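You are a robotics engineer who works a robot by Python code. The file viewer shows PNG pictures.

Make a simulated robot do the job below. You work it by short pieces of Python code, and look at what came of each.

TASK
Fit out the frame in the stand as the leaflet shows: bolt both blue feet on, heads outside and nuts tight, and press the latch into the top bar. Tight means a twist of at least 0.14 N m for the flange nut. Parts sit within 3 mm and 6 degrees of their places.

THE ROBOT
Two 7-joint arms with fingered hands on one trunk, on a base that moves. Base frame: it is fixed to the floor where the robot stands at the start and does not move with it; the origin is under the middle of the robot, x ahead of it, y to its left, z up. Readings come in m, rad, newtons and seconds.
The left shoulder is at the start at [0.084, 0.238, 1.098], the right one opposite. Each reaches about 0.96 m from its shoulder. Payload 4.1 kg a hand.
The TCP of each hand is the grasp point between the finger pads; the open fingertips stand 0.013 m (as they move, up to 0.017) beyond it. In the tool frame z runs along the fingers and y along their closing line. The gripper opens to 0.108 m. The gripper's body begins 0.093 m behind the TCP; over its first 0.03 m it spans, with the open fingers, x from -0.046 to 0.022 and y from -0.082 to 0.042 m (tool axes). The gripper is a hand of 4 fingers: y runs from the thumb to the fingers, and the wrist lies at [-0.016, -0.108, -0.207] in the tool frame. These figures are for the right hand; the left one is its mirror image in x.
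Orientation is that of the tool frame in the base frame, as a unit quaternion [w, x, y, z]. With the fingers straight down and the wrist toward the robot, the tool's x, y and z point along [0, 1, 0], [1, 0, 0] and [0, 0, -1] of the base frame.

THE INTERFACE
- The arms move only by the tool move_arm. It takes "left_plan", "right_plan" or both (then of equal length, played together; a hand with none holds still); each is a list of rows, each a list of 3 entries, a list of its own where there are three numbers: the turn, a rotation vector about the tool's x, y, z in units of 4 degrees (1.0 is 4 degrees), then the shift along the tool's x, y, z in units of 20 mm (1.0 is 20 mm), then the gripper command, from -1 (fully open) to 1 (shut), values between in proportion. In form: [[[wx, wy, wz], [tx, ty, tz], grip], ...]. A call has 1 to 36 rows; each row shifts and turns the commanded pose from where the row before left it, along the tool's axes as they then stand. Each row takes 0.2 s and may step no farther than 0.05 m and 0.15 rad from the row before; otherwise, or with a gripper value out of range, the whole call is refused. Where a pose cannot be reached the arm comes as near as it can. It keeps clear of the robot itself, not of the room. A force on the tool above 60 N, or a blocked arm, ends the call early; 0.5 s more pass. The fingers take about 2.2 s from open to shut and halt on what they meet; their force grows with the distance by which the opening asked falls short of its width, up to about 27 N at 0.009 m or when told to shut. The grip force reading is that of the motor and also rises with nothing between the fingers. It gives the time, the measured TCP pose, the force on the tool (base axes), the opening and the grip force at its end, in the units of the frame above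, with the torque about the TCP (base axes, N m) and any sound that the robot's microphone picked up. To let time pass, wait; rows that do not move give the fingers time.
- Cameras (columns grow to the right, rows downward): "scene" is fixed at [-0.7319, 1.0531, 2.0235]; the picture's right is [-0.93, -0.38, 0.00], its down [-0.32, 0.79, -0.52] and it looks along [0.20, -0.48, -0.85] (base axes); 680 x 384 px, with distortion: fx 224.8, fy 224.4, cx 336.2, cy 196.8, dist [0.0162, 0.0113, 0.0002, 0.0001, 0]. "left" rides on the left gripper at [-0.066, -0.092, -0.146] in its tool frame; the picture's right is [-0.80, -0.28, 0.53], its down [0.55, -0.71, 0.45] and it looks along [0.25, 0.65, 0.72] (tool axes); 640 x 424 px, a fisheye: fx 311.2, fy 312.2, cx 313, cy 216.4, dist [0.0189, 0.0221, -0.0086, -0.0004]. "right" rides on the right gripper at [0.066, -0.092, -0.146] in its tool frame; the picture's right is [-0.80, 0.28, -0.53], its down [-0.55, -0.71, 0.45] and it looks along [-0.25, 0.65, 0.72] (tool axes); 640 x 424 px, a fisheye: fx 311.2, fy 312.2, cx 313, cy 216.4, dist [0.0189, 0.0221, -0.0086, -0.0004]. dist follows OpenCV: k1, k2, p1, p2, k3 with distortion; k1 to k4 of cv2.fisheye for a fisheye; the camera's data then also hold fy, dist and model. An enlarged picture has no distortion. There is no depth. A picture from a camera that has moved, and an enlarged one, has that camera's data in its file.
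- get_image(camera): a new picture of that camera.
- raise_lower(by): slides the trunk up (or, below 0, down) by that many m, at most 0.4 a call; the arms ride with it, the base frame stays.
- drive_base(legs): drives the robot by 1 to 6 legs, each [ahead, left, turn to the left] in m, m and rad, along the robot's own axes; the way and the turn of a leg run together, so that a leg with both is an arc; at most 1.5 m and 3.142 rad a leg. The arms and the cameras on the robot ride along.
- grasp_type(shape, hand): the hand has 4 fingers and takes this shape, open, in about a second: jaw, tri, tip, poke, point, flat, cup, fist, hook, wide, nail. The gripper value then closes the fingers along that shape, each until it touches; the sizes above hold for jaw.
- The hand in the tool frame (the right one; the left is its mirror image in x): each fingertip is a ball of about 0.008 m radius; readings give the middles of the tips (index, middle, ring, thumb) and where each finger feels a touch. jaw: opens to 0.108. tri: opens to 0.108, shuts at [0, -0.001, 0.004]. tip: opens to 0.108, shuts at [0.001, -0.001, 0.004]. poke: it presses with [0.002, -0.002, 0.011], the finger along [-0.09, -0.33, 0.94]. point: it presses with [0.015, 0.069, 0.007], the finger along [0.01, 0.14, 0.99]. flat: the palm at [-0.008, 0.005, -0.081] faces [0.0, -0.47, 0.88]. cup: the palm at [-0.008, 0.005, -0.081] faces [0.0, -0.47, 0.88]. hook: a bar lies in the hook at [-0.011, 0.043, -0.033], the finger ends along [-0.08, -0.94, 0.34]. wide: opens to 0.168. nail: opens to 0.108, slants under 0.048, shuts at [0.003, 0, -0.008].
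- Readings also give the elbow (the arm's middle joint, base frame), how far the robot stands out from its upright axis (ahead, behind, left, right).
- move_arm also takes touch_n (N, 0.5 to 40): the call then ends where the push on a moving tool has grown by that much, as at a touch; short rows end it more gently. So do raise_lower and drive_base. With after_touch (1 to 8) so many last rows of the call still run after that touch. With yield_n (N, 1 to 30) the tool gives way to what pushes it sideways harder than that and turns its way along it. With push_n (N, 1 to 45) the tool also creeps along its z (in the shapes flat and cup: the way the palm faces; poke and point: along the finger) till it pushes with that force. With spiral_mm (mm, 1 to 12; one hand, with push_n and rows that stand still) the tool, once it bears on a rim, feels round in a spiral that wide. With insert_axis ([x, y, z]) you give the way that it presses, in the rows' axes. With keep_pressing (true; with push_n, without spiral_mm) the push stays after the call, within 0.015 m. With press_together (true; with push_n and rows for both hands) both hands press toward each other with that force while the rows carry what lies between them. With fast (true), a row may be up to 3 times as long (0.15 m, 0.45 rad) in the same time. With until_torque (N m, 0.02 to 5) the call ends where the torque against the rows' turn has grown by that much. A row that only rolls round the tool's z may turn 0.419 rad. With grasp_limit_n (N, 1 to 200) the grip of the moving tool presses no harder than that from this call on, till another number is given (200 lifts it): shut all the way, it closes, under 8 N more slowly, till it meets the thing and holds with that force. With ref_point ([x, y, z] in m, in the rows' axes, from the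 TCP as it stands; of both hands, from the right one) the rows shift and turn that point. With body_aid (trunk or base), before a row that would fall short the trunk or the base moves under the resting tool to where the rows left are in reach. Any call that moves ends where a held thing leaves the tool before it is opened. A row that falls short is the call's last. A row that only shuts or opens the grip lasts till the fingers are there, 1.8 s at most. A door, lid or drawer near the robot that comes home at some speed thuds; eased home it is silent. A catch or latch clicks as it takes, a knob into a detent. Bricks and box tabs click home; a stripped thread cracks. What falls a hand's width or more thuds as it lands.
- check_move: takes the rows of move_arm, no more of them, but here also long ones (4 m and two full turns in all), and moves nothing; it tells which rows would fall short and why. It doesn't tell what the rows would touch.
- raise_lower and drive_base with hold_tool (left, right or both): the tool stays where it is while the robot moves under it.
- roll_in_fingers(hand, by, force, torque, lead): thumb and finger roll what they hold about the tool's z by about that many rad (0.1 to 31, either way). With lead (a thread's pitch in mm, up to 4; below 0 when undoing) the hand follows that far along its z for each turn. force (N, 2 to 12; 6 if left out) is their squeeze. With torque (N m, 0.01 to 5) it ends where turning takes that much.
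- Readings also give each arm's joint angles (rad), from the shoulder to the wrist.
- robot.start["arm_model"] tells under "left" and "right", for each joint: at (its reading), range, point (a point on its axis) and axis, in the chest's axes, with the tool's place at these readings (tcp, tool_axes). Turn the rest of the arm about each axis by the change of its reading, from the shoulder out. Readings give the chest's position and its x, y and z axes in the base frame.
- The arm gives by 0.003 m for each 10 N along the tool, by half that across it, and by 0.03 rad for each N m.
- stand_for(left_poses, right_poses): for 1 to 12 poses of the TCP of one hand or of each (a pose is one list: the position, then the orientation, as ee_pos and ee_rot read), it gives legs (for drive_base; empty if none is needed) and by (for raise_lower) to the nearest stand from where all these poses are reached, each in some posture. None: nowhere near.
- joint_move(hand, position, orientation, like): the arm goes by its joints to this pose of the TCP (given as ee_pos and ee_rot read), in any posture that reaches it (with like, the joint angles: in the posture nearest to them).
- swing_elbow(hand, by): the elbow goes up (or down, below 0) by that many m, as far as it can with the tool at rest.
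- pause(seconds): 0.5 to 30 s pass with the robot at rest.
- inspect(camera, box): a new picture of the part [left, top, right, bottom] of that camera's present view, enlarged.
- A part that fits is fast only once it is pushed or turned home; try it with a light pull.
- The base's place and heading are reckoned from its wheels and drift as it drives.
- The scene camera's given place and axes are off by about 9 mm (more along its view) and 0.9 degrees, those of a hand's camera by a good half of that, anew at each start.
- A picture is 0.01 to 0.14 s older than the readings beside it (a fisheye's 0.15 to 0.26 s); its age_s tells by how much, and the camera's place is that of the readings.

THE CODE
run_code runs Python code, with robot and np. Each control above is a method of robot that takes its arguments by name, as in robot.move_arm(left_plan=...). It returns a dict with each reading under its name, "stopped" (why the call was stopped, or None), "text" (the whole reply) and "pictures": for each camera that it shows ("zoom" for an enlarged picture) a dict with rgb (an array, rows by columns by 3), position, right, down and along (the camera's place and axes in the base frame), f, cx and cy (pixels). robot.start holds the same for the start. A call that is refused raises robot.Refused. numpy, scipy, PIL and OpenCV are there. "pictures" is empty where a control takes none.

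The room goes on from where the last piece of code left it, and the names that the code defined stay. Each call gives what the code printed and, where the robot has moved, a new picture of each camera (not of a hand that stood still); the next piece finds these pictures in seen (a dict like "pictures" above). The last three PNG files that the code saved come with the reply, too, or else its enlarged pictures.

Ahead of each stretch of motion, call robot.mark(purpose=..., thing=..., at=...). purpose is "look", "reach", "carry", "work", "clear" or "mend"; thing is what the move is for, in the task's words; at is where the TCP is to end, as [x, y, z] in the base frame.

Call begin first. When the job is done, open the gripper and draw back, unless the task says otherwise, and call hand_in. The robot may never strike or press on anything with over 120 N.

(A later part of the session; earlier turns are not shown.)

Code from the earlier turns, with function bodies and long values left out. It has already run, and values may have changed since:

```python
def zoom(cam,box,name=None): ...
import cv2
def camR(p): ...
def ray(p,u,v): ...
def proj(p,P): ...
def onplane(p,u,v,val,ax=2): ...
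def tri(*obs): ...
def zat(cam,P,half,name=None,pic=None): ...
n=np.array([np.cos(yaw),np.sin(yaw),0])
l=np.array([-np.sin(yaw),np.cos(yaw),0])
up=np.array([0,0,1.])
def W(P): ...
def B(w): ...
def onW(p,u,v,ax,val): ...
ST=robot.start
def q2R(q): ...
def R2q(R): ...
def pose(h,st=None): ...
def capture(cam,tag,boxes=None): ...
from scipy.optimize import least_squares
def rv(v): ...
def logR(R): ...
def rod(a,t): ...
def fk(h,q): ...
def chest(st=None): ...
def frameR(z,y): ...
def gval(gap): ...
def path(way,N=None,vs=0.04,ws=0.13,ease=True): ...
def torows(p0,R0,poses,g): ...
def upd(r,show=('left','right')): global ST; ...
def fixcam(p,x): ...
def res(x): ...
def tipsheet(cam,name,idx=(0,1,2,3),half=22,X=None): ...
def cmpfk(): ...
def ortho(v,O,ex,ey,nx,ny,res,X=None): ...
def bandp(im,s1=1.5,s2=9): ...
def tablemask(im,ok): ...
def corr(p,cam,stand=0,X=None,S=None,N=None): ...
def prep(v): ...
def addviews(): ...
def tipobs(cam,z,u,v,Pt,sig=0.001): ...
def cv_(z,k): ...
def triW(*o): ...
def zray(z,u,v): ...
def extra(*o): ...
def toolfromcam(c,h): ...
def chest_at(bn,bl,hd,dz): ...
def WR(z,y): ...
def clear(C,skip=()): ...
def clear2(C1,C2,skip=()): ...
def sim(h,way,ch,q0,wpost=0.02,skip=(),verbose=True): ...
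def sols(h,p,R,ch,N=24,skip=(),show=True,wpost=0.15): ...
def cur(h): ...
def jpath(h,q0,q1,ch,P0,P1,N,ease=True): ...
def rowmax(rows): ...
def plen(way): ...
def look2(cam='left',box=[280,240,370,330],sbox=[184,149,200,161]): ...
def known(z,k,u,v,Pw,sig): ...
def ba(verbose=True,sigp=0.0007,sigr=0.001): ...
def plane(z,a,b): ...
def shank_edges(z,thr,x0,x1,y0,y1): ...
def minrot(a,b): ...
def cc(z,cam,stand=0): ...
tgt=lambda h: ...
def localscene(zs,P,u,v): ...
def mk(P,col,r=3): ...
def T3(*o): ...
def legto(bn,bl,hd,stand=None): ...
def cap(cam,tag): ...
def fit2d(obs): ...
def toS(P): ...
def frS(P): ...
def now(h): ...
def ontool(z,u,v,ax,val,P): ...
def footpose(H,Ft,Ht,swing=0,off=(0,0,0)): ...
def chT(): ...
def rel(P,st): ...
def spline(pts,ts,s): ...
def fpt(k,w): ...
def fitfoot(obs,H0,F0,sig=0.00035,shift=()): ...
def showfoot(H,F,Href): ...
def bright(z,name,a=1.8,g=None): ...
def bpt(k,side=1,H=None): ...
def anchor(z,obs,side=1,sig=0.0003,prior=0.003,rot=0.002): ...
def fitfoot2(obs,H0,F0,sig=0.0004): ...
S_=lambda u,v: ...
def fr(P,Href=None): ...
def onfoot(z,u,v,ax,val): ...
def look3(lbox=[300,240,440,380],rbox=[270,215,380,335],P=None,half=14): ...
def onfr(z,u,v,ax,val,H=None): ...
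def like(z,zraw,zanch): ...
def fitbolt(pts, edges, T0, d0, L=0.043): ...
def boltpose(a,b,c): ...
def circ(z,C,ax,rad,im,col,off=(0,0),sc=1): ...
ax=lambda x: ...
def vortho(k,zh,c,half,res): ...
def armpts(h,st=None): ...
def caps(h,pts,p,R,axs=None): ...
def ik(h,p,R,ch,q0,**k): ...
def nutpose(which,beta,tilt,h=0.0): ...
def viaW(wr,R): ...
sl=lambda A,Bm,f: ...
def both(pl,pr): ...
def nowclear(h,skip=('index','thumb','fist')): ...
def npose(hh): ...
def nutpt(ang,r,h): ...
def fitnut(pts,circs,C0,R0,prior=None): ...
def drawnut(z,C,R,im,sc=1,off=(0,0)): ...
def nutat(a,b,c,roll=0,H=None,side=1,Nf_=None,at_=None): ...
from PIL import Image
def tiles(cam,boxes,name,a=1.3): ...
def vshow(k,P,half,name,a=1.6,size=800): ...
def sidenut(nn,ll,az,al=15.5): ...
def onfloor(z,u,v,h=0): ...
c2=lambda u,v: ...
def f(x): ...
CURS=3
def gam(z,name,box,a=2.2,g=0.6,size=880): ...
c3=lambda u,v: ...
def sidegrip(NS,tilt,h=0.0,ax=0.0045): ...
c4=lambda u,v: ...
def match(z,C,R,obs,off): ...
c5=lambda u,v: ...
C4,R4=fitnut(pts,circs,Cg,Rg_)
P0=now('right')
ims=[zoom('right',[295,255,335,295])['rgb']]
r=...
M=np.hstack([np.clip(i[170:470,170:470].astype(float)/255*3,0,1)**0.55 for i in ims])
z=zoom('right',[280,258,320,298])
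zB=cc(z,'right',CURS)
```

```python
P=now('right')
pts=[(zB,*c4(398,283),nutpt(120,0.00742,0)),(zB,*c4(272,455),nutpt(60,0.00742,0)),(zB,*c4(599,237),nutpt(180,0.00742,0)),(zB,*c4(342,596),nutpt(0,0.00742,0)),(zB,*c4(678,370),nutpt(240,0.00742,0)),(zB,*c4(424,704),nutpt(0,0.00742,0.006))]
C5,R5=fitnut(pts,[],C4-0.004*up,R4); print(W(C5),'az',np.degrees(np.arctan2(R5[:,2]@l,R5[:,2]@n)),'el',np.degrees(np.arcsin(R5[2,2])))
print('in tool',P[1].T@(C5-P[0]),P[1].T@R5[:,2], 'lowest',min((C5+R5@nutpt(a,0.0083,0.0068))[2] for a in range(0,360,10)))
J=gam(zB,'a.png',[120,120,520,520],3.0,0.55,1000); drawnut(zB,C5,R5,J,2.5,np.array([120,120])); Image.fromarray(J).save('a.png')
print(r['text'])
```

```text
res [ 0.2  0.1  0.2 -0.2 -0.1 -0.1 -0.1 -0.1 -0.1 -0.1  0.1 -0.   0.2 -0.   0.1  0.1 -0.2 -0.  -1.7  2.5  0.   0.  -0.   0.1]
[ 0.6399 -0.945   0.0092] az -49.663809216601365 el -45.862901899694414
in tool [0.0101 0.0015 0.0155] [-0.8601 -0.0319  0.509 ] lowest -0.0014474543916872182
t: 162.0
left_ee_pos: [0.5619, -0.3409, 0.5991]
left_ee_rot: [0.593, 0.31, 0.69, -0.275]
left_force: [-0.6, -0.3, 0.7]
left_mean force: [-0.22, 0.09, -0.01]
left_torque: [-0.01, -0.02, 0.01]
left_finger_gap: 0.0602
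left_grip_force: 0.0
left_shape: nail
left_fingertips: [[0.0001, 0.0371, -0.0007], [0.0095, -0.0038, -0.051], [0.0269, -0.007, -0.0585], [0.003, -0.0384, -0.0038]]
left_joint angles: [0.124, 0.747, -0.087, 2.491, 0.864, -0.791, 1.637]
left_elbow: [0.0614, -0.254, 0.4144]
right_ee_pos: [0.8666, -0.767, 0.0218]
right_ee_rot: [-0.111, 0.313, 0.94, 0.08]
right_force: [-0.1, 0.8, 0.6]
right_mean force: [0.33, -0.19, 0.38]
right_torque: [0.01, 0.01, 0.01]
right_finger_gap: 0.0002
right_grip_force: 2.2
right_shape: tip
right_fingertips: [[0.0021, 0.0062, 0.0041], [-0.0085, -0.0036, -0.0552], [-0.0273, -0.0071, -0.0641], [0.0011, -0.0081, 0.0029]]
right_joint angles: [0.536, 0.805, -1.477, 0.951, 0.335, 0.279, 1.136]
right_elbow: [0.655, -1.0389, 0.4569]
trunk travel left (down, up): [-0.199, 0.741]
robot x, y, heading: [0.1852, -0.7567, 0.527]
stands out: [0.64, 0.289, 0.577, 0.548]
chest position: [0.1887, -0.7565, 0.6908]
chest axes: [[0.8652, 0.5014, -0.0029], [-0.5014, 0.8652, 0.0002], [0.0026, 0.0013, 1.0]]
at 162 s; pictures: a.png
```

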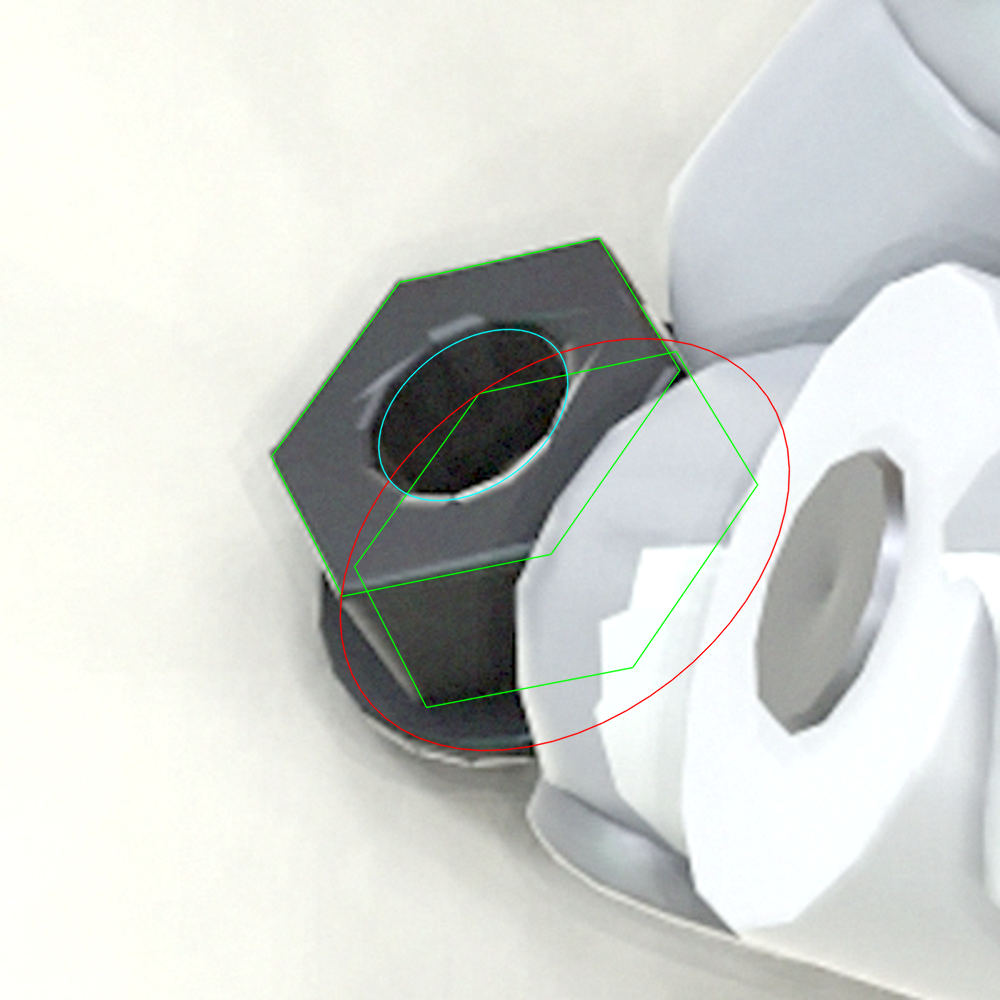

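```python
a5=R5[:,2]; yv=np.cross(up,a5); yv/=np.linalg.norm(yv); Fv=np.cross(yv,up); Q=C5+0.0068*a5+0.0083*np.cross(yv,a5); Nest=Q+0.0083*Fv; Nest[2]=0; print(W(Nest))
Rflat=minrot(a5,-up)@R5; print('corner azimuths',[round(np.degrees(np.arctan2((Rflat@nutpt(a,1,0))@l,(Rflat@nutpt(a,1,0))@n))) for a in range(0,360,60)])
azv=lambda a:np.cos(np.radians(a))*n+np.sin(np.radians(a))*l
P0=now('right'); Ph=(Nest+0.035*up,frameR(-up,azv(-35)))
P1=(P0[0]+0.008*up+0.006*Fv-0.003*yv,P0[1])
sim('right',[P0,P1,Ph],chT(),ST['right_joint angles'],wpost=0,skip=('thumb',))
pr=[P1]+path([P1,Ph]); rows=torows(*P0,pr,[1.0]+np.linspace(0.9,-0.2,len(pr)-1).tolist()); print(len(rows),rowmax(rows)); print(robot.check_move(right_plan=rows)['text'])
for p,R in pr: print(W(p+R@np.array([0.01,0.05,-0.045])).round(3),W(p+R@np.array([0.02,0.045,-0.085])).round(3))
```

```text
[ 0.6445 -0.9504  0.    ]
corner azimuths [-162, 138, 78, 18, -42, -102]
right err 0.000 margin 0.80 q [ 0.27  0.4  -0.68  1.2  -0.18 -1.17  1.68] elbow [ 0.28 -1.08  0.35] (np.float64(0.014), 'index', 'tleg2', [0.65, -0.96, 0.03])
13 (np.float64(0.11933226114016038), np.float64(0.010440306508910565))
every row is in reach
right fingertips at the last pose, as now bent (base frame): [[0.87, -0.76, 0.031], [0.856, -0.767, 0.09], [0.847, -0.783, 0.099], [0.856, -0.757, 0.032]]
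[ 0.686 -0.937  0.079] [ 0.68  -0.943  0.12 ]
[ 0.687 -0.938  0.079] [ 0.681 -0.943  0.12 ]
[ 0.69  -0.94   0.079] [ 0.684 -0.944  0.12 ]
[ 0.692 -0.943  0.078] [ 0.686 -0.944  0.119]
[ 0.694 -0.946  0.078] [ 0.688 -0.945  0.119]
[ 0.695 -0.949  0.078] [ 0.69  -0.947  0.119]
[ 0.696 -0.952  0.078] [ 0.691 -0.948  0.119]
[ 0.697 -0.956  0.078] [ 0.692 -0.95   0.119]
[ 0.696 -0.959  0.078] [ 0.693 -0.952  0.119]
[ 0.696 -0.963  0.079] [ 0.694 -0.954  0.119]
[ 0.694 -0.966  0.079] [ 0.694 -0.957  0.119]
[ 0.692 -0.969  0.08 ] [ 0.693 -0.959  0.12 ]
[ 0.691 -0.971  0.08 ] [ 0.693 -0.96   0.12 ]
at 162 s; pictures: scene
```

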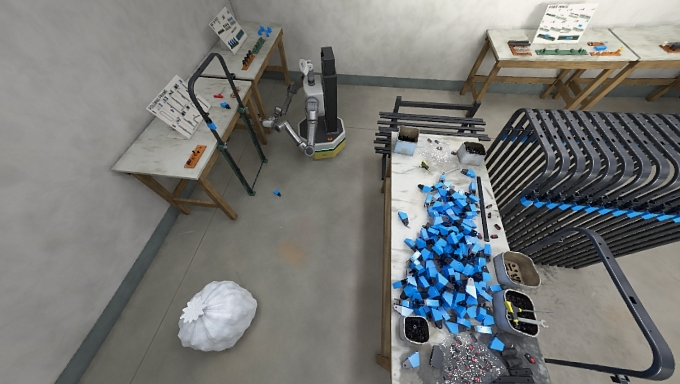

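```python
Ph=(Nest+0.03*up,frameR(-up,azv(-42)))
pr=[P1]+path([P1,Ph]); N=len(pr)
pr=[(p+(-0.014*n+0.006*up)*np.sin(np.pi*i/(N-1)),R) for i,(p,R) in enumerate(pr)]
g=[1.0]*(N-5)+np.linspace(0.8,0.0,5).tolist()
robot.mark(purpose='mend',thing='dropped flange nut (take it between the nails)',at=[float(x) for x in Nest+0.001*up])
r=robot.move_arm(right_plan=torows(*P0,pr,g)); upd(r,show=('right',))
P=now('right'); z=zat('right',Nest,30); zB=cc(z,'right',CURS); gam(zB,'a.png',[120,120,520,520],3.0,0.55,1000);
```

```text
t 162.8 stopped: stopped in row 3 (right hand): the held thing left the tool; the commanded pose is now the measured one
right W [ 0.6517 -0.9618  0.0282] F(W) [ 0.0019  0.4123 -1.    ] T(W) [ 0.0095 -0.0437 -0.01  ] gap 0.0002 gf 1.3 elbowW [ 0.3751 -1.1782  0.4612] q [0.536, 0.831, -1.475, 0.988, 0.339, 0.26, 1.136]
  > right joints allow a turn about the tool's z of: [2.618, -0.524]
  > stopped in row 3 (right hand): the held thing left the tool; the commanded pose is now the measured one
at 163 s; pictures: scene, right, a.png
```

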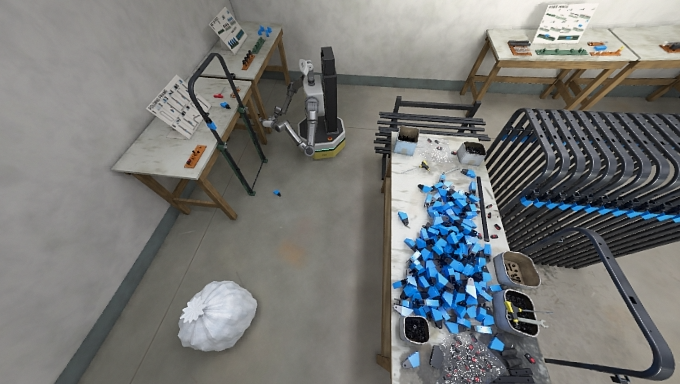

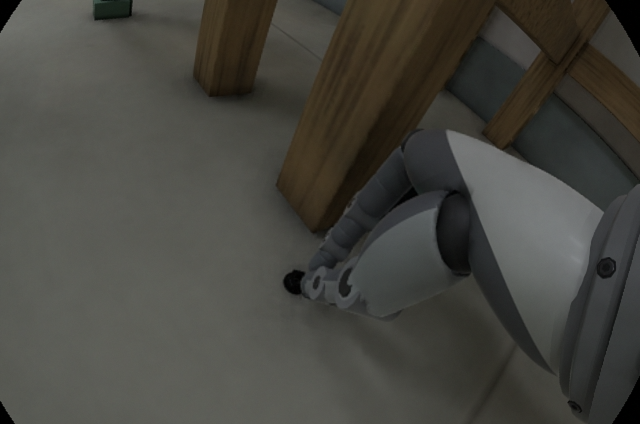

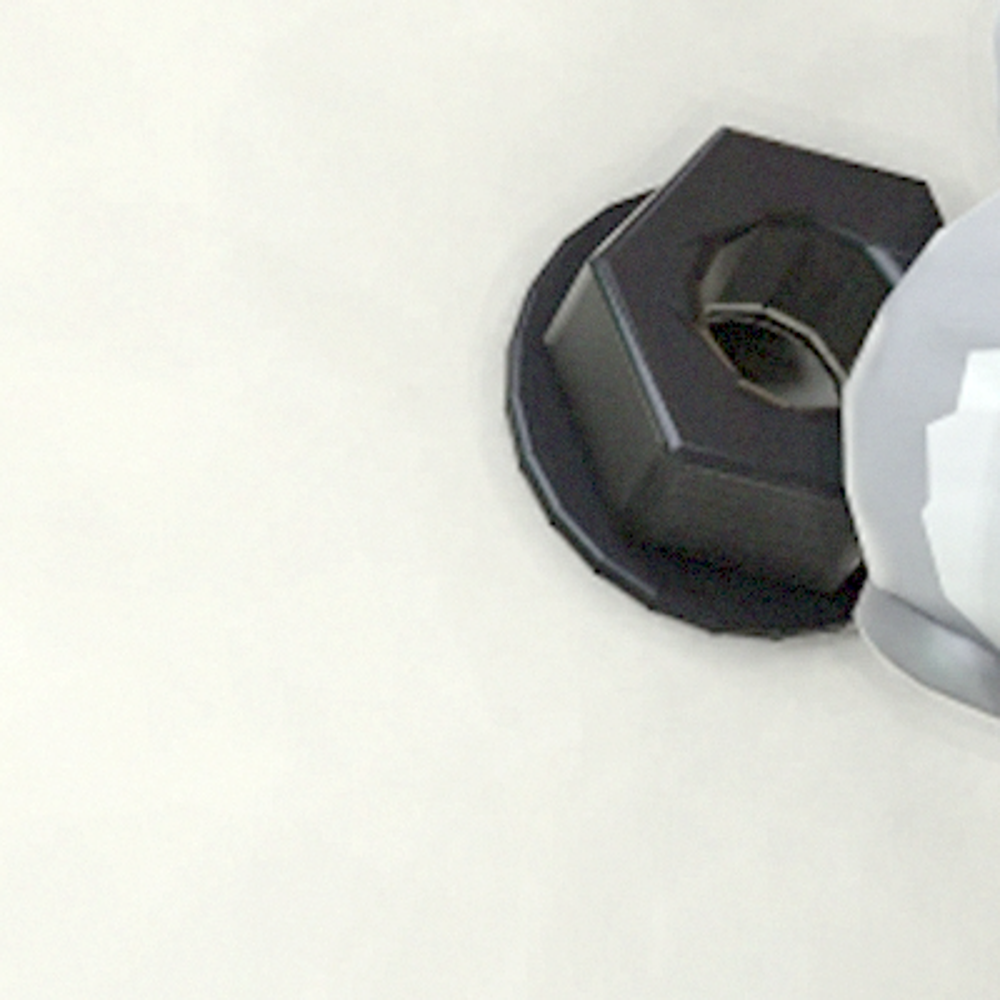

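```python
def flatnut(c,az):   # top centre c, drawn corner 0 at azimuth az
    x=azv(az); zz=-up; return c,np.stack([x,np.cross(zz,x),zz],1)
def fitflat(z,obs,c0,az0,zfix=None):
    def f(x):
        C,R=flatnut(c0+x[:3]*1e-3,az0+x[3]); r=[]
        for u,v,h in obs:
            pp=proj(z,[C+R@nutpt(a,0.00742,h) for a in range(0,360,60)]); d=pp-np.array([u,v]); r+=list(d[np.argmin(np.linalg.norm(d,axis=1))]/1.0)
        if zfix is not None: r.append((C[2]-zfix)/0.0007)
        return r
    s=min((least_squares(f,np.array([0,0,0,a])) for a in (-20,0,20)),key=lambda s:s.cost); print('res',np.round(s.fun,1))
    C,R=flatnut(c0+s.x[:3]*1e-3,az0+s.x[3]); print('nut top',W(C),'corner az',az0+s.x[3]); return C,R,az0+s.x[3]
c0=B(onfloor(zB,*c4(797,312),0.0075))
C6,R6,az6=fitflat(zB,[(*c4(724,127),0),(*c4(926,181),0),(*c4(594,262),0),(*c4(672,447),0),(*c4(548,343),0.006),(*c4(836,588),0.006)],c0,-42)
Nest=C6.copy(); Nest[2]=0
P0=now('right'); Ph=(Nest+0.03*up,frameR(-up,azv(az6)))
pr=path([P0,Ph]); N=len(pr)
pr=[(p+(-0.014*n+0.006*up)*np.sin(np.pi*(i+1)/N),R) for i,(p,R) in enumerate(pr)]
g=[0.9]*(N-5)+np.linspace(0.7,-0.2,5).tolist()
if -55<az6<-25:
    r=robot.move_arm(right_plan=torows(*P0,pr,g)); upd(r,show=('right',))
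    r=robot.grasp_type(shape='nail',hand='right'); upd(r,show=('right',))
    P=now('right'); z=zat('right',C6,30); zB=cc(z,'right',CURS); gam(zB,'a.png',[120,120,520,520],3.0,0.55,1000);
```

```text
res [-0.  -0.2 -0.1 -0.3  0.5 -1.3  0.9  2.3  0.2 -0.  -1.6 -0.6]
nut top [ 0.6446 -0.9507  0.0049] corner az -42.10106550219641
t 165.8 stopped: None
right W [ 0.6486 -0.95    0.0301] F(W) [ 0.0456 -0.6308 -0.1   ] T(W) [0. 0. 0.] gap 0.0551 gf 0.1 elbowW [ 0.2838 -1.0575  0.3462] q [0.272, 0.342, -0.621, 1.143, -0.227, -1.222, 1.733]
  > right joints allow a turn about the tool's z of: [1.222, -2.443]
t 166.8 stopped: None
right W [ 0.6487 -0.9497  0.0301] F(W) [-0.0703  0.5339  0.4   ] T(W) [0.0122 0.0072 0.03  ] gap 0.1057 gf 0.1 elbowW [ 0.2838 -1.0575  0.3462] q [0.274, 0.342, -0.621, 1.143, -0.227, -1.222, 1.733]
at 167 s; pictures: scene, right, a.png
```

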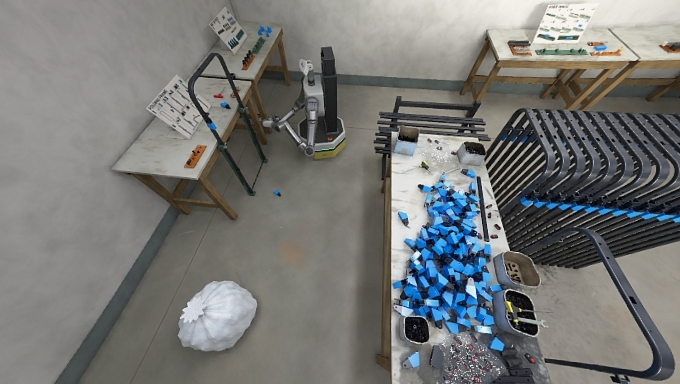

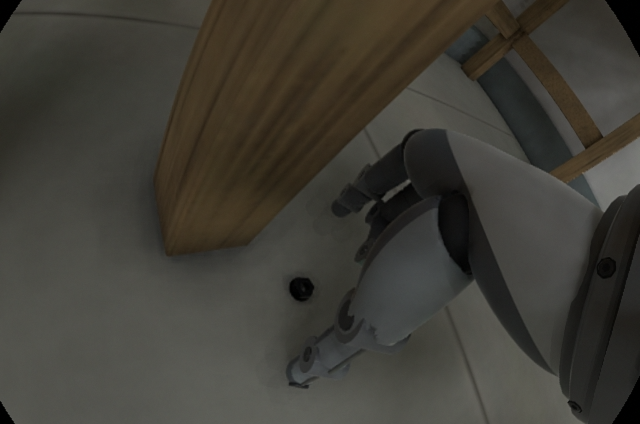

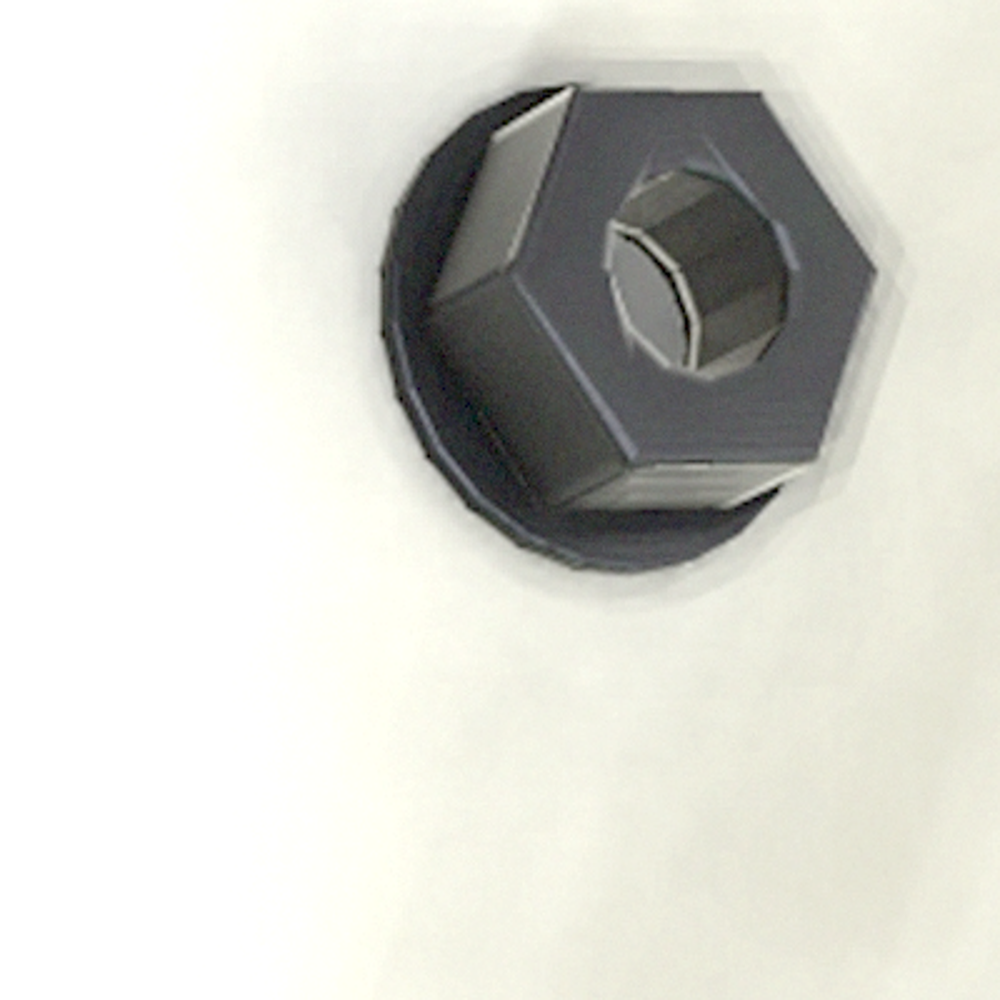

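```python
c0=B(onfloor(zB,*c4(697,272),0.0065))
C6,R6,az6=fitflat(zB,[(*c4(*p),0) for p in [(577,89),(761,92),(877,268),(816,462),(634,462),(511,265)]]+[(*c4(434,310),0.006),(*c4(556,506),0.006),(*c4(496,137),0.006)],c0,-42,zfix=0.0068)
P0=now('right'); print('tool',P0[1].T@(C6-P0[0]))
NAILC=np.array([0.0022,-0.0005,0.0])
Rg=frameR(-up,azv(az6))@rod(np.array([0,0,1.]),np.radians(2.0)); print('line of tips az',np.degrees(np.arctan2((Rg@[1.2,24,0])@l,(Rg@[1.2,24,0])@n)))
fl=C6-0.0068*up; Pg=(fl-Rg@NAILC,Rg)
g=gval(0.026)
pr=[(P0[0]+(Pg[0]+0.022*up-P0[0])*s,P0[1]@rv(s*logR(P0[1].T@Rg))) for s in (0.25,0.5,0.75,1.0)]+[(Pg[0]+h*up,Rg) for h in (0.019,0.015,0.011,0.008,0.006)]
gs=np.linspace(-0.75,g,8).tolist()+[g]
r=robot.move_arm(right_plan=torows(*P0,pr,gs),grasp_limit_n=5); upd(r,show=('right',)); print(ST['right_fingertips'])
P=now('right'); z=zat('right',C6,30); zB=cc(z,'right',CURS); J=gam(zB,'a.png',[0,0,640,640],3.0,0.55,960); drawnut(zB,C6,R6,J,1.5); Image.fromarray(J).save('a.png')
```

```text
res [ 2.2 -1.3  1.1 -1.2  1.2  0.6  1.2 -2.7 -0.1 -1.1  1.   2.  -2.6  3.7 -4.4 -0.5  0.5  0.2 -1.7]
nut top [ 0.6453 -0.9533  0.0056] corner az -42.876497118673775
tool [-0.0023  0.0021  0.0253]
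line of tips az -42.01409189256202
t 169.1 stopped: None
right W [ 0.6471 -0.9555  0.0048] F(W) [-0.3382  0.2926  0.6   ] T(W) [0.0025 0.0097 0.01  ] gap 0.0272 gf 0.1 elbowW [ 0.2869 -1.0403  0.3431] q [0.295, 0.307, -0.621, 1.016, -0.241, -1.162, 1.796]
  > right joints allow a turn about the tool's z of: [0.873, -2.269]
[[0.0014, 0.0175, -0.0088], [-0.009, -0.0034, -0.0533], [-0.0276, -0.0082, -0.0611], [-0.0005, -0.0232, -0.0089]]
at 169 s; pictures: scene, right, a.png
```

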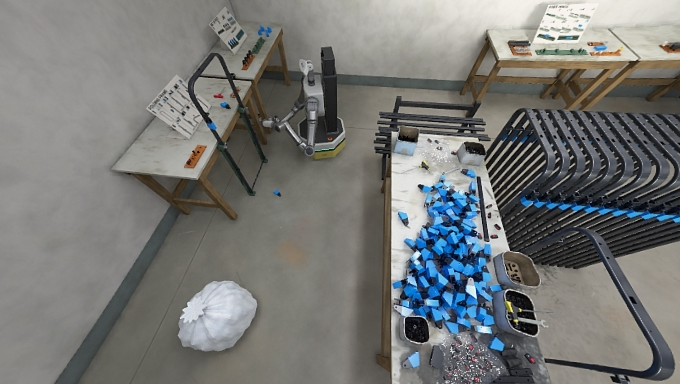

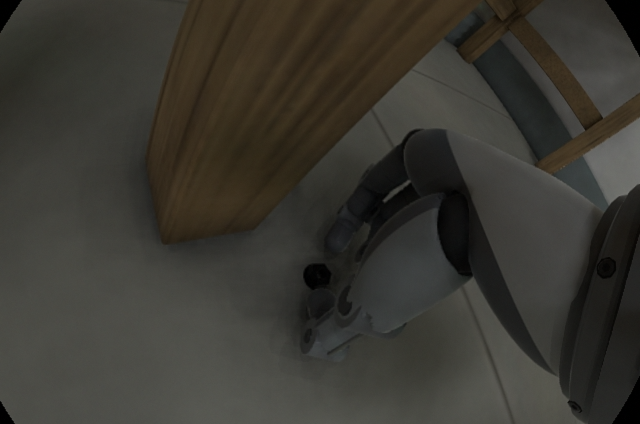

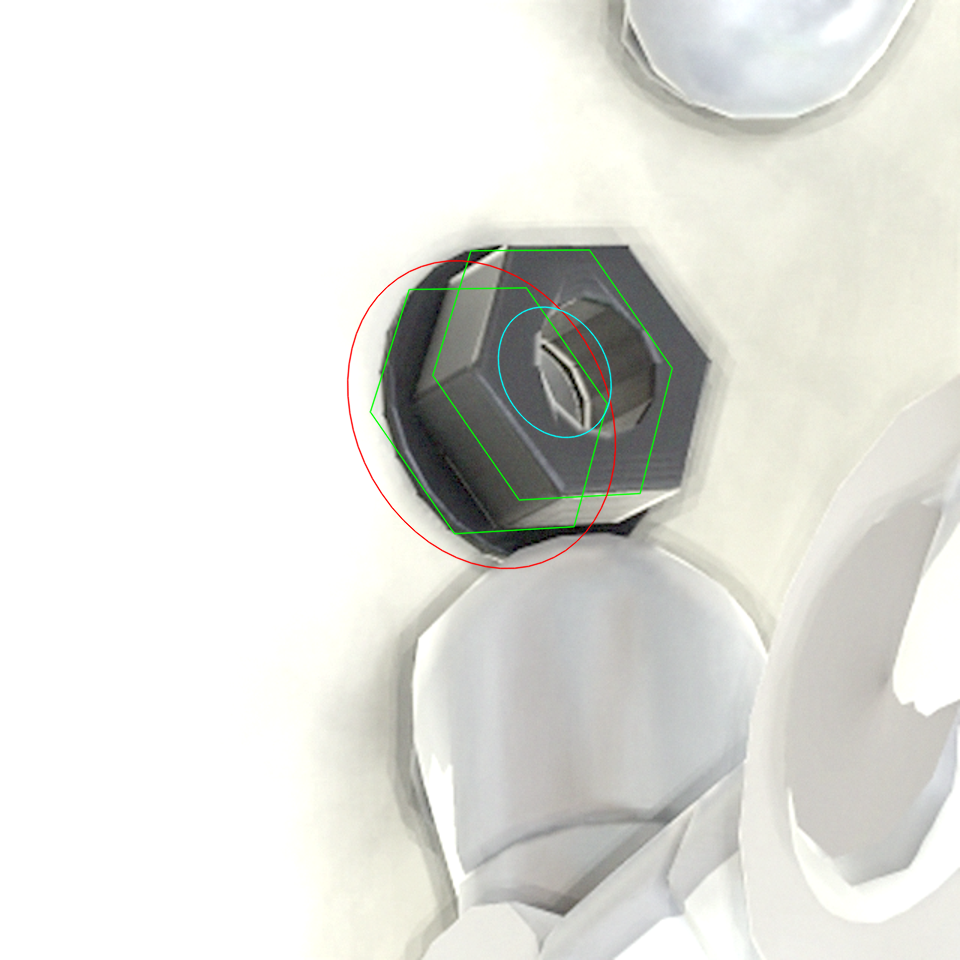

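```python
z=zoom('right',[295,215,375,325]); zA=cc(z,'right',CURS); print(zA['rgb'].shape); J=gam(zA,'a.png',[0,0,640,640],2.4,0.7,960)
for zz in (-0.003,-0.002,-0.001): print('nut top',ontool(zB,*c5(596,367),2,zz,P).round(4))
C7,R7,az7=fitflat(zB,[(*c5(*p),0) for p in [(507,245),(628,246),(711,361),(679,489),(562,494),(474,367)]],C6,az6); print(P[1].T@(C7-P[0]))
for c in ([0.0014,0.0205,-0.008],[0.0,-0.022,-0.009]):
    c=P[0]+P[1]@np.array(c); d=c-zA['position']; circ(zA,c,d/np.linalg.norm(d),0.0075,J,(255,255,0),(0,0),1.5)
Image.fromarray(J).save('a.png')
```

```text
(640, 640, 3)
nut top [ 0.0027 -0.0012 -0.003 ]
nut top [ 0.0022 -0.0005 -0.002 ]
nut top [ 0.0018  0.0001 -0.001 ]
res [ 2.  -0.1 -0.2 -1.3 -0.2  0.8  0.5 -1.1 -1.4 -0.  -0.6  1.7]
nut top [ 0.6448 -0.9549  0.0068] corner az -42.76866613275252
[ 0.0024 -0.0006 -0.0021]
at 169 s; pictures: a.png
```

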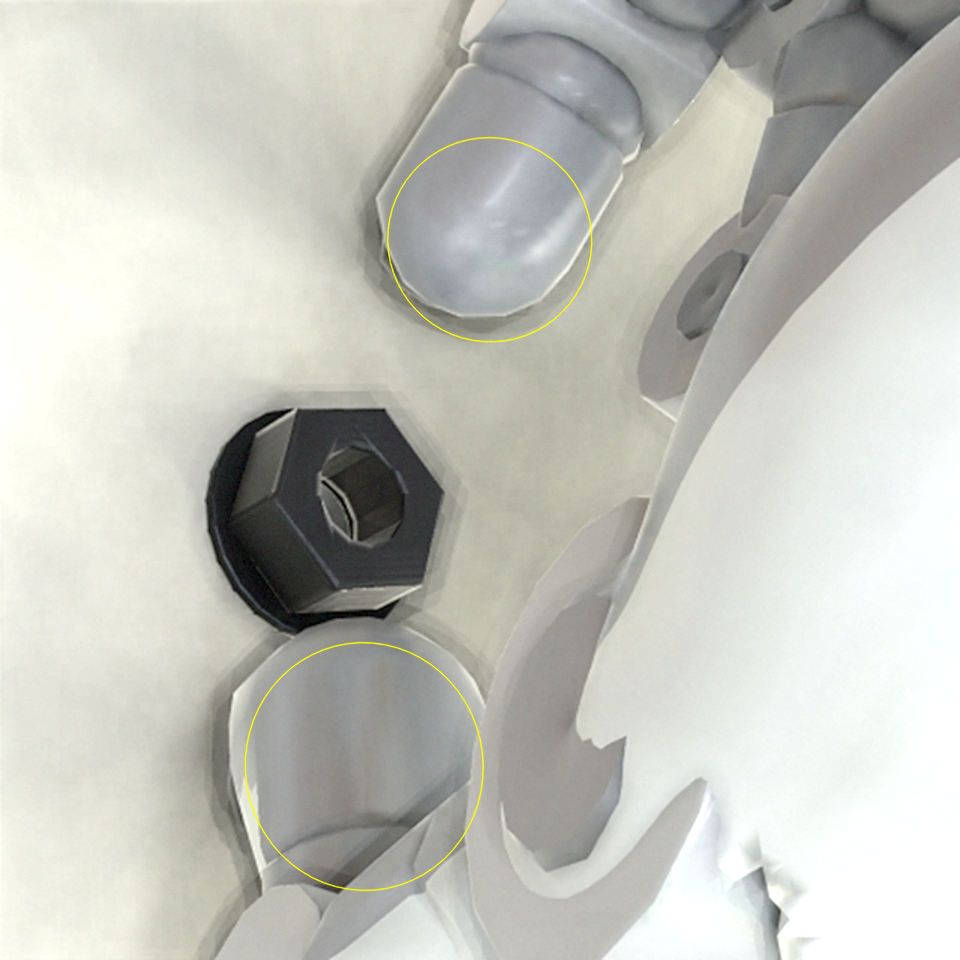

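```python
g=gval(0.026)
r=robot.move_arm(right_plan=[[[0,0,0],[0,0,0.1],g]]*4,touch_n=2.5); upd(r,show=('right',)); print(ST['right_fingertips'])
tch=r.get('right_touch')
z=zoom('right',[295,215,375,325]); zA=cc(z,'right',CURS); J=gam(zA,'b.png',[0,0,640,640],2.4,0.7,960)
if r['stopped']:
    r=robot.move_arm(right_plan=[[[0,0,0],[0,0,0],1.0]],grasp_limit_n=5,push_n=3); upd(r,show=('right',)); print(ST['right_fingertips'])
z=zoom('right',[300,245,350,295]); zB=cc(z,'right',CURS); J=gam(zB,'a.png',[120,120,520,520],3.0,0.55,1000)
```

```text
t 170.4 stopped: stopped in row 4 (right hand): the force on the tool changed by as much as was asked; the commanded pose now lies on the row's line, as far along as the tool got
right W [ 0.6478 -0.9551  0.0009] F(W) [ 0.2413 -0.2679  0.    ] T(W) [-0.0144  0.0243  0.01  ] gap 0.0259 gf 0.1 elbowW [ 0.2886 -1.0356  0.345 ] q [0.298, 0.304, -0.623, 0.997, -0.244, -1.148, 1.801]
  > right_touch: [[0.0047, 0.0176, 0.0008], -, -, -]
  > right joints allow a turn about the tool's z of: [0.873, -2.269]
  > stopped in row 4 (right hand): the force on the tool changed by as much as was asked; the commanded pose now lies on the row's line, as far along as the tool got
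[[0.0012, 0.0208, -0.0085], [-0.0086, -0.0036, -0.0507], [-0.0269, -0.0088, -0.0598], [-0.0005, -0.0223, -0.0092]]
t 172.5 stopped: None
right W [ 0.6479 -0.9546  0.0001] F(W) [-0.7524 -0.1178  3.    ] T(W) [-0.0146 -0.0169 -0.04  ] gap 0.0099 gf 5.3 elbowW [ 0.2878 -1.0373  0.3448] q [0.298, 0.302, -0.623, 0.993, -0.244, -1.147, 1.801]
  > right_touch: [[0.0019, 0.0073, -0.0076], -, -, [0.0018, -0.0065, -0.0059]]
  > right joints allow a turn about the tool's z of: [0.873, -2.269]
[[0.0034, 0.0118, -0.0075], [-0.0097, -0.0037, -0.0603], [-0.0268, -0.0065, -0.0683], [0.0015, -0.012, -0.0086]]
at 172 s; pictures: scene, right, b.png, a.png
```

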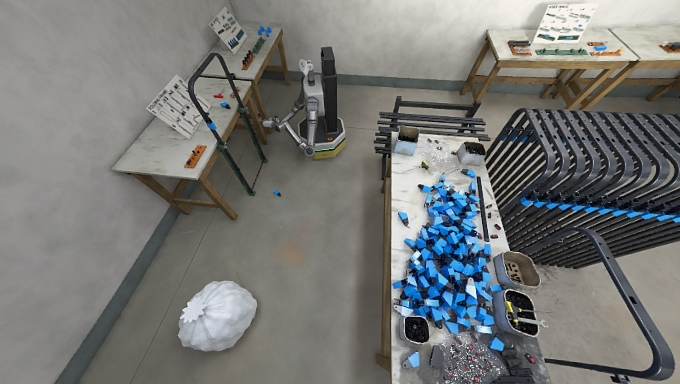

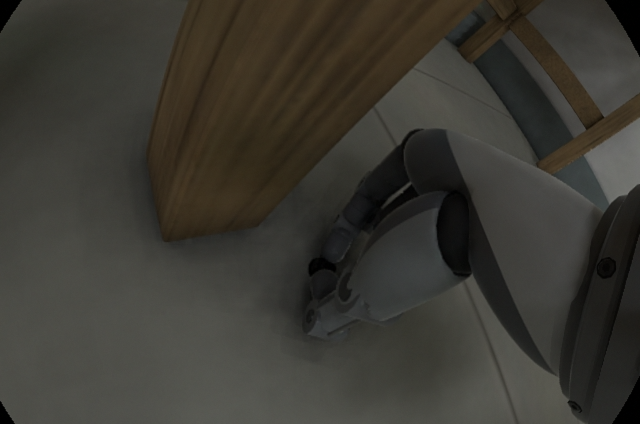

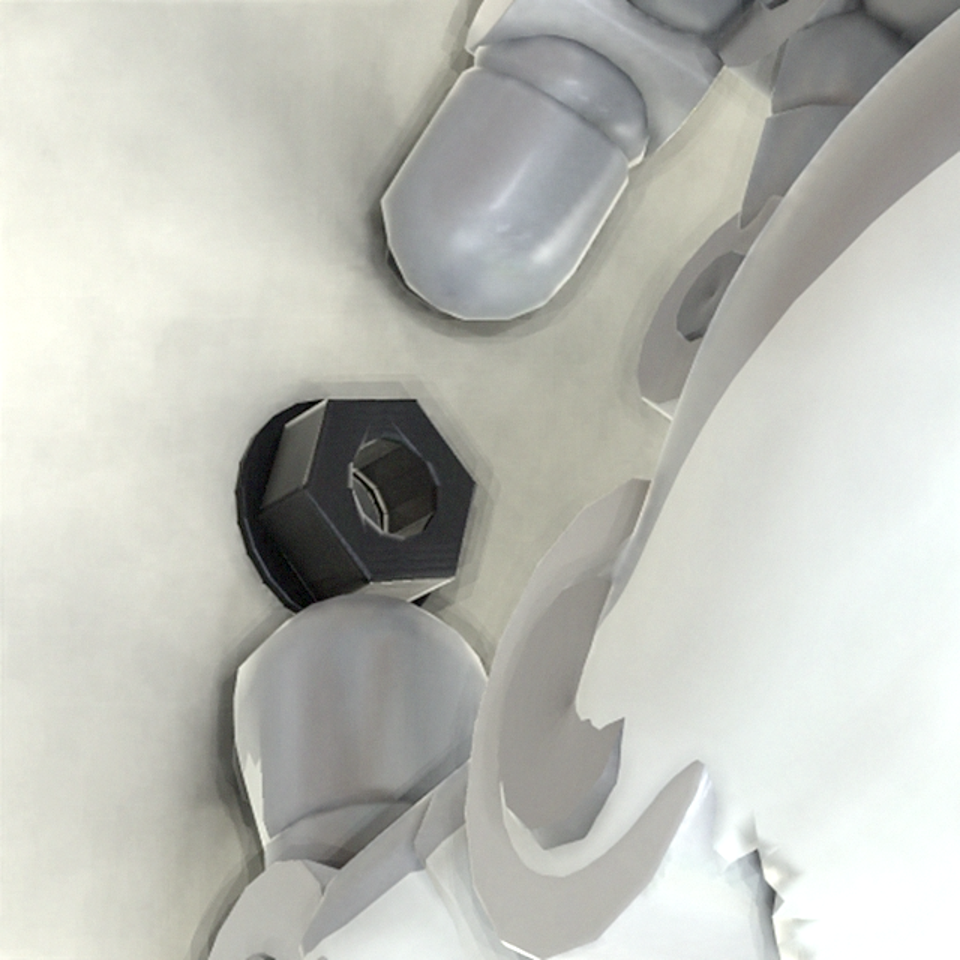

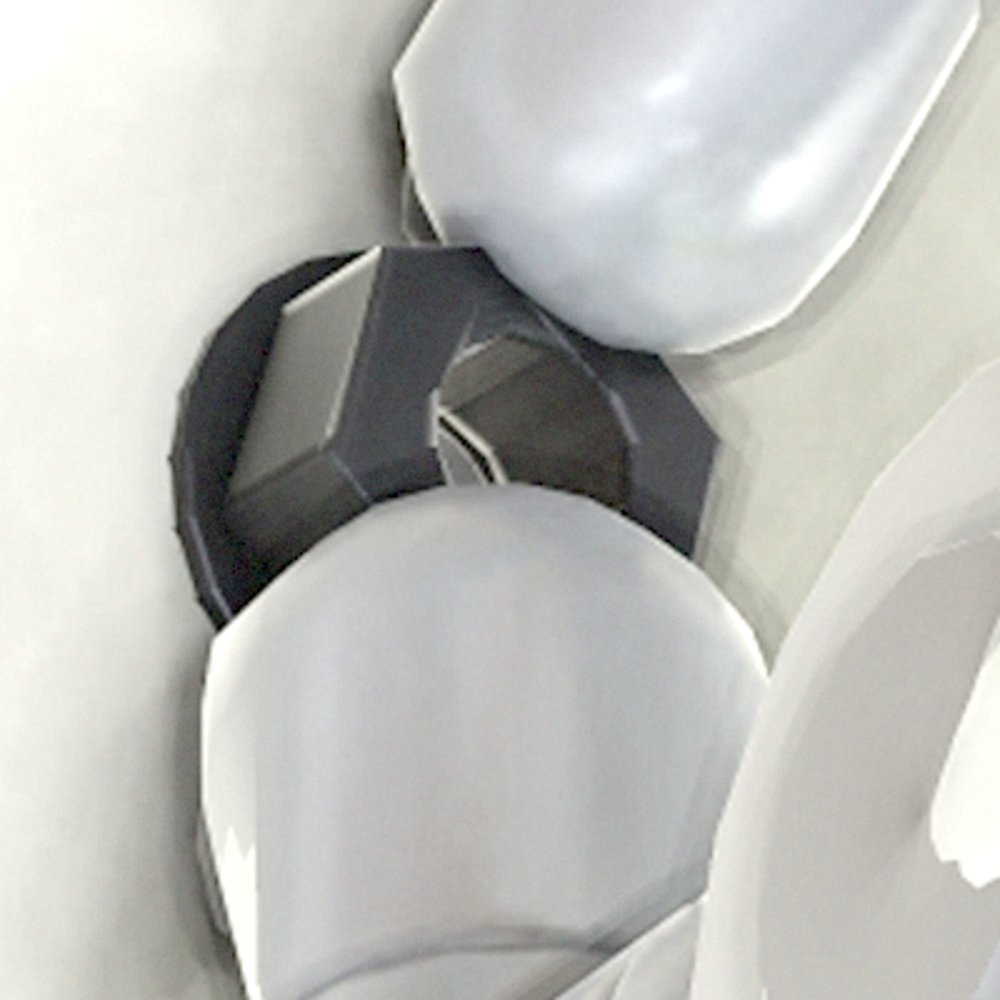

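```python
box=[300,245,350,295]
def strip(ims,name='a.png',c=(140,500),a=3,g=0.55,h=520):
    M=np.hstack([np.clip(i[c[0]:c[1],c[0]:c[1]].astype(float)/255*a,0,1)**g for i in ims]); Image.fromarray((M*255).astype(np.uint8)).resize((h*len(ims),h),Image.BICUBIC).save(name)
ims=[zB['rgb']]
robot.mark(purpose='mend',thing='dropped flange nut (lift it)',at=[float(x) for x in now('right')[0]+0.008*up])
r=robot.move_arm(right_plan=[[[0,0,0],[0,0,-0.4],1.0]]); upd(r,show=('right',)); print(ST['right_fingertips'])
ims.append(zoom('right',box)['rgb'])
r=robot.pause(seconds=2.0); upd(r,show=()); print(r['right_finger_gap'],r['right_grip_force'],r['right_fingertips'])
z=zoom('right',box); zB=cc(z,'right',CURS); ims.append(z['rgb']); strip(ims)
```

```text
t 173.1 stopped: None
right W [ 0.6474 -0.9543  0.0078] F(W) [ 0.7486 -0.7068 -0.2   ] T(W) [ 0.046 -0.022  0.01 ] gap 0.0085 gf 4.7 elbowW [ 0.2842 -1.0403  0.3471] q [0.291, 0.309, -0.614, 1.028, -0.243, -1.169, 1.789]
  > right_touch: [[0.0012, 0.0063, -0.0023], -, -, [-0.0015, -0.0054, -0.0023]]
  > right joints allow a turn about the tool's z of: [0.873, -2.269]
[[0.0037, 0.0112, -0.0088], [-0.0089, -0.0031, -0.062], [-0.0266, -0.0059, -0.0691], [0.0015, -0.012, -0.0086]]
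t 175.1 stopped: None
  > right_touch: [[0.0008, 0.0061, -0.004], -, -, [-0.0007, -0.0055, -0.0019]]
0.0085 4.9 [[0.0029, 0.0115, -0.0083], [-0.0089, -0.0031, -0.062], [-0.0271, -0.0047, -0.0696], [0.0015, -0.012, -0.0086]]
at 175 s; pictures: scene, right, a.png
```

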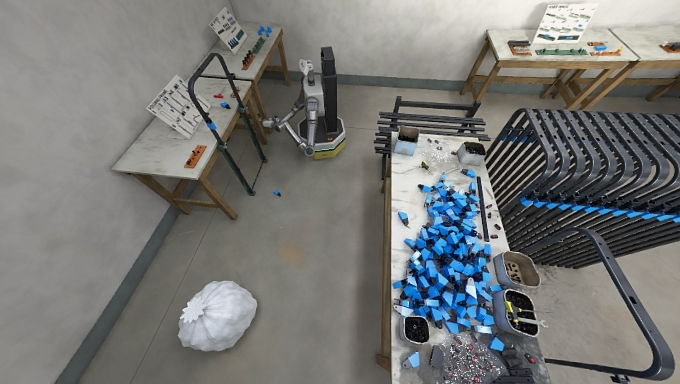

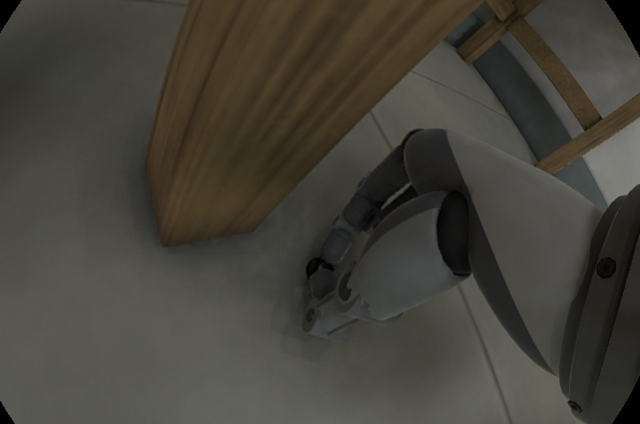

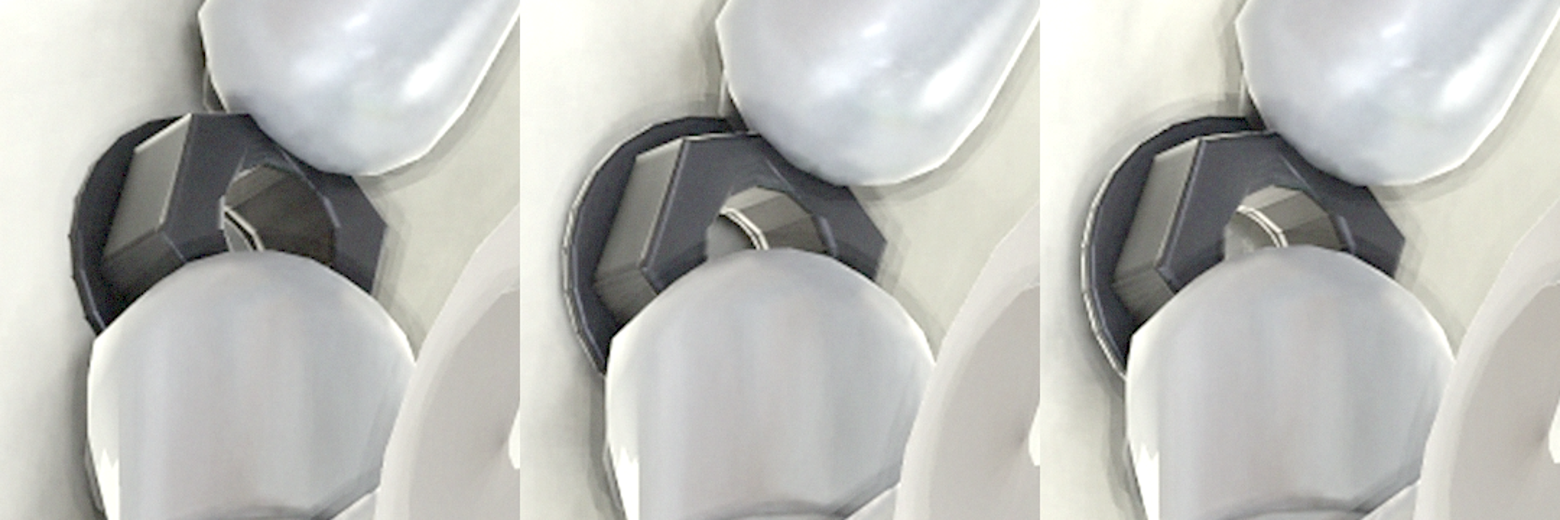

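```python
r=robot.pause(seconds=4.0); upd(r,show=()); print(r['right_finger_gap'],r['right_grip_force'],r['right_fingertips'])
z=zoom('right',box); zB=cc(z,'right',CURS); ims.append(z['rgb']); strip(ims[1:],'b.png')
def shift(a,b,roi):
    f=lambda i:(np.clip(i[roi[1]:roi[3],roi[0]:roi[2]].astype(np.float32).mean(2)/255*3,0,1)**0.55).astype(np.float32)
    Mx=np.eye(2,3,dtype=np.float32)
    try: cc_,Mx=cv2.findTransformECC(f(a),f(b),Mx,cv2.MOTION_TRANSLATION,(3,200,1e-6),None,3)
    except Exception as e: return None
    return Mx[:,2].round(2)
for i in (1,2):
    print('nut',shift(ims[i],ims[i+1],(160,215,265,320)),'thumb',shift(ims[i],ims[i+1],(190,400,260,480)),'index',shift(ims[i],ims[i+1],(265,100,330,200)))
print('px per mm',zB['f']/185)
J=gam(zB,'a.png',[120,120,520,520],3.0,0.55,1000)
```

```text
t 179.1 stopped: None
  > right_touch: [[0.0023, 0.0066, -0.0034], -, -, [-0.0019, -0.0056, -0.0005]]
0.0055 5.2 [[0.0034, 0.0121, -0.0068], [-0.0089, -0.0031, -0.062], [-0.0271, -0.0047, -0.0696], [0.0019, -0.011, -0.0086]]
nut [-1.57  0.  ] thumb [-0.1  -2.05] index [-0.24  0.3 ]
nut [-6.05  5.18] thumb [-0.24 -2.58] index [-7.43  6.09]
px per mm 12.905405405405405
at 179 s; pictures: scene, b.png, a.png
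```

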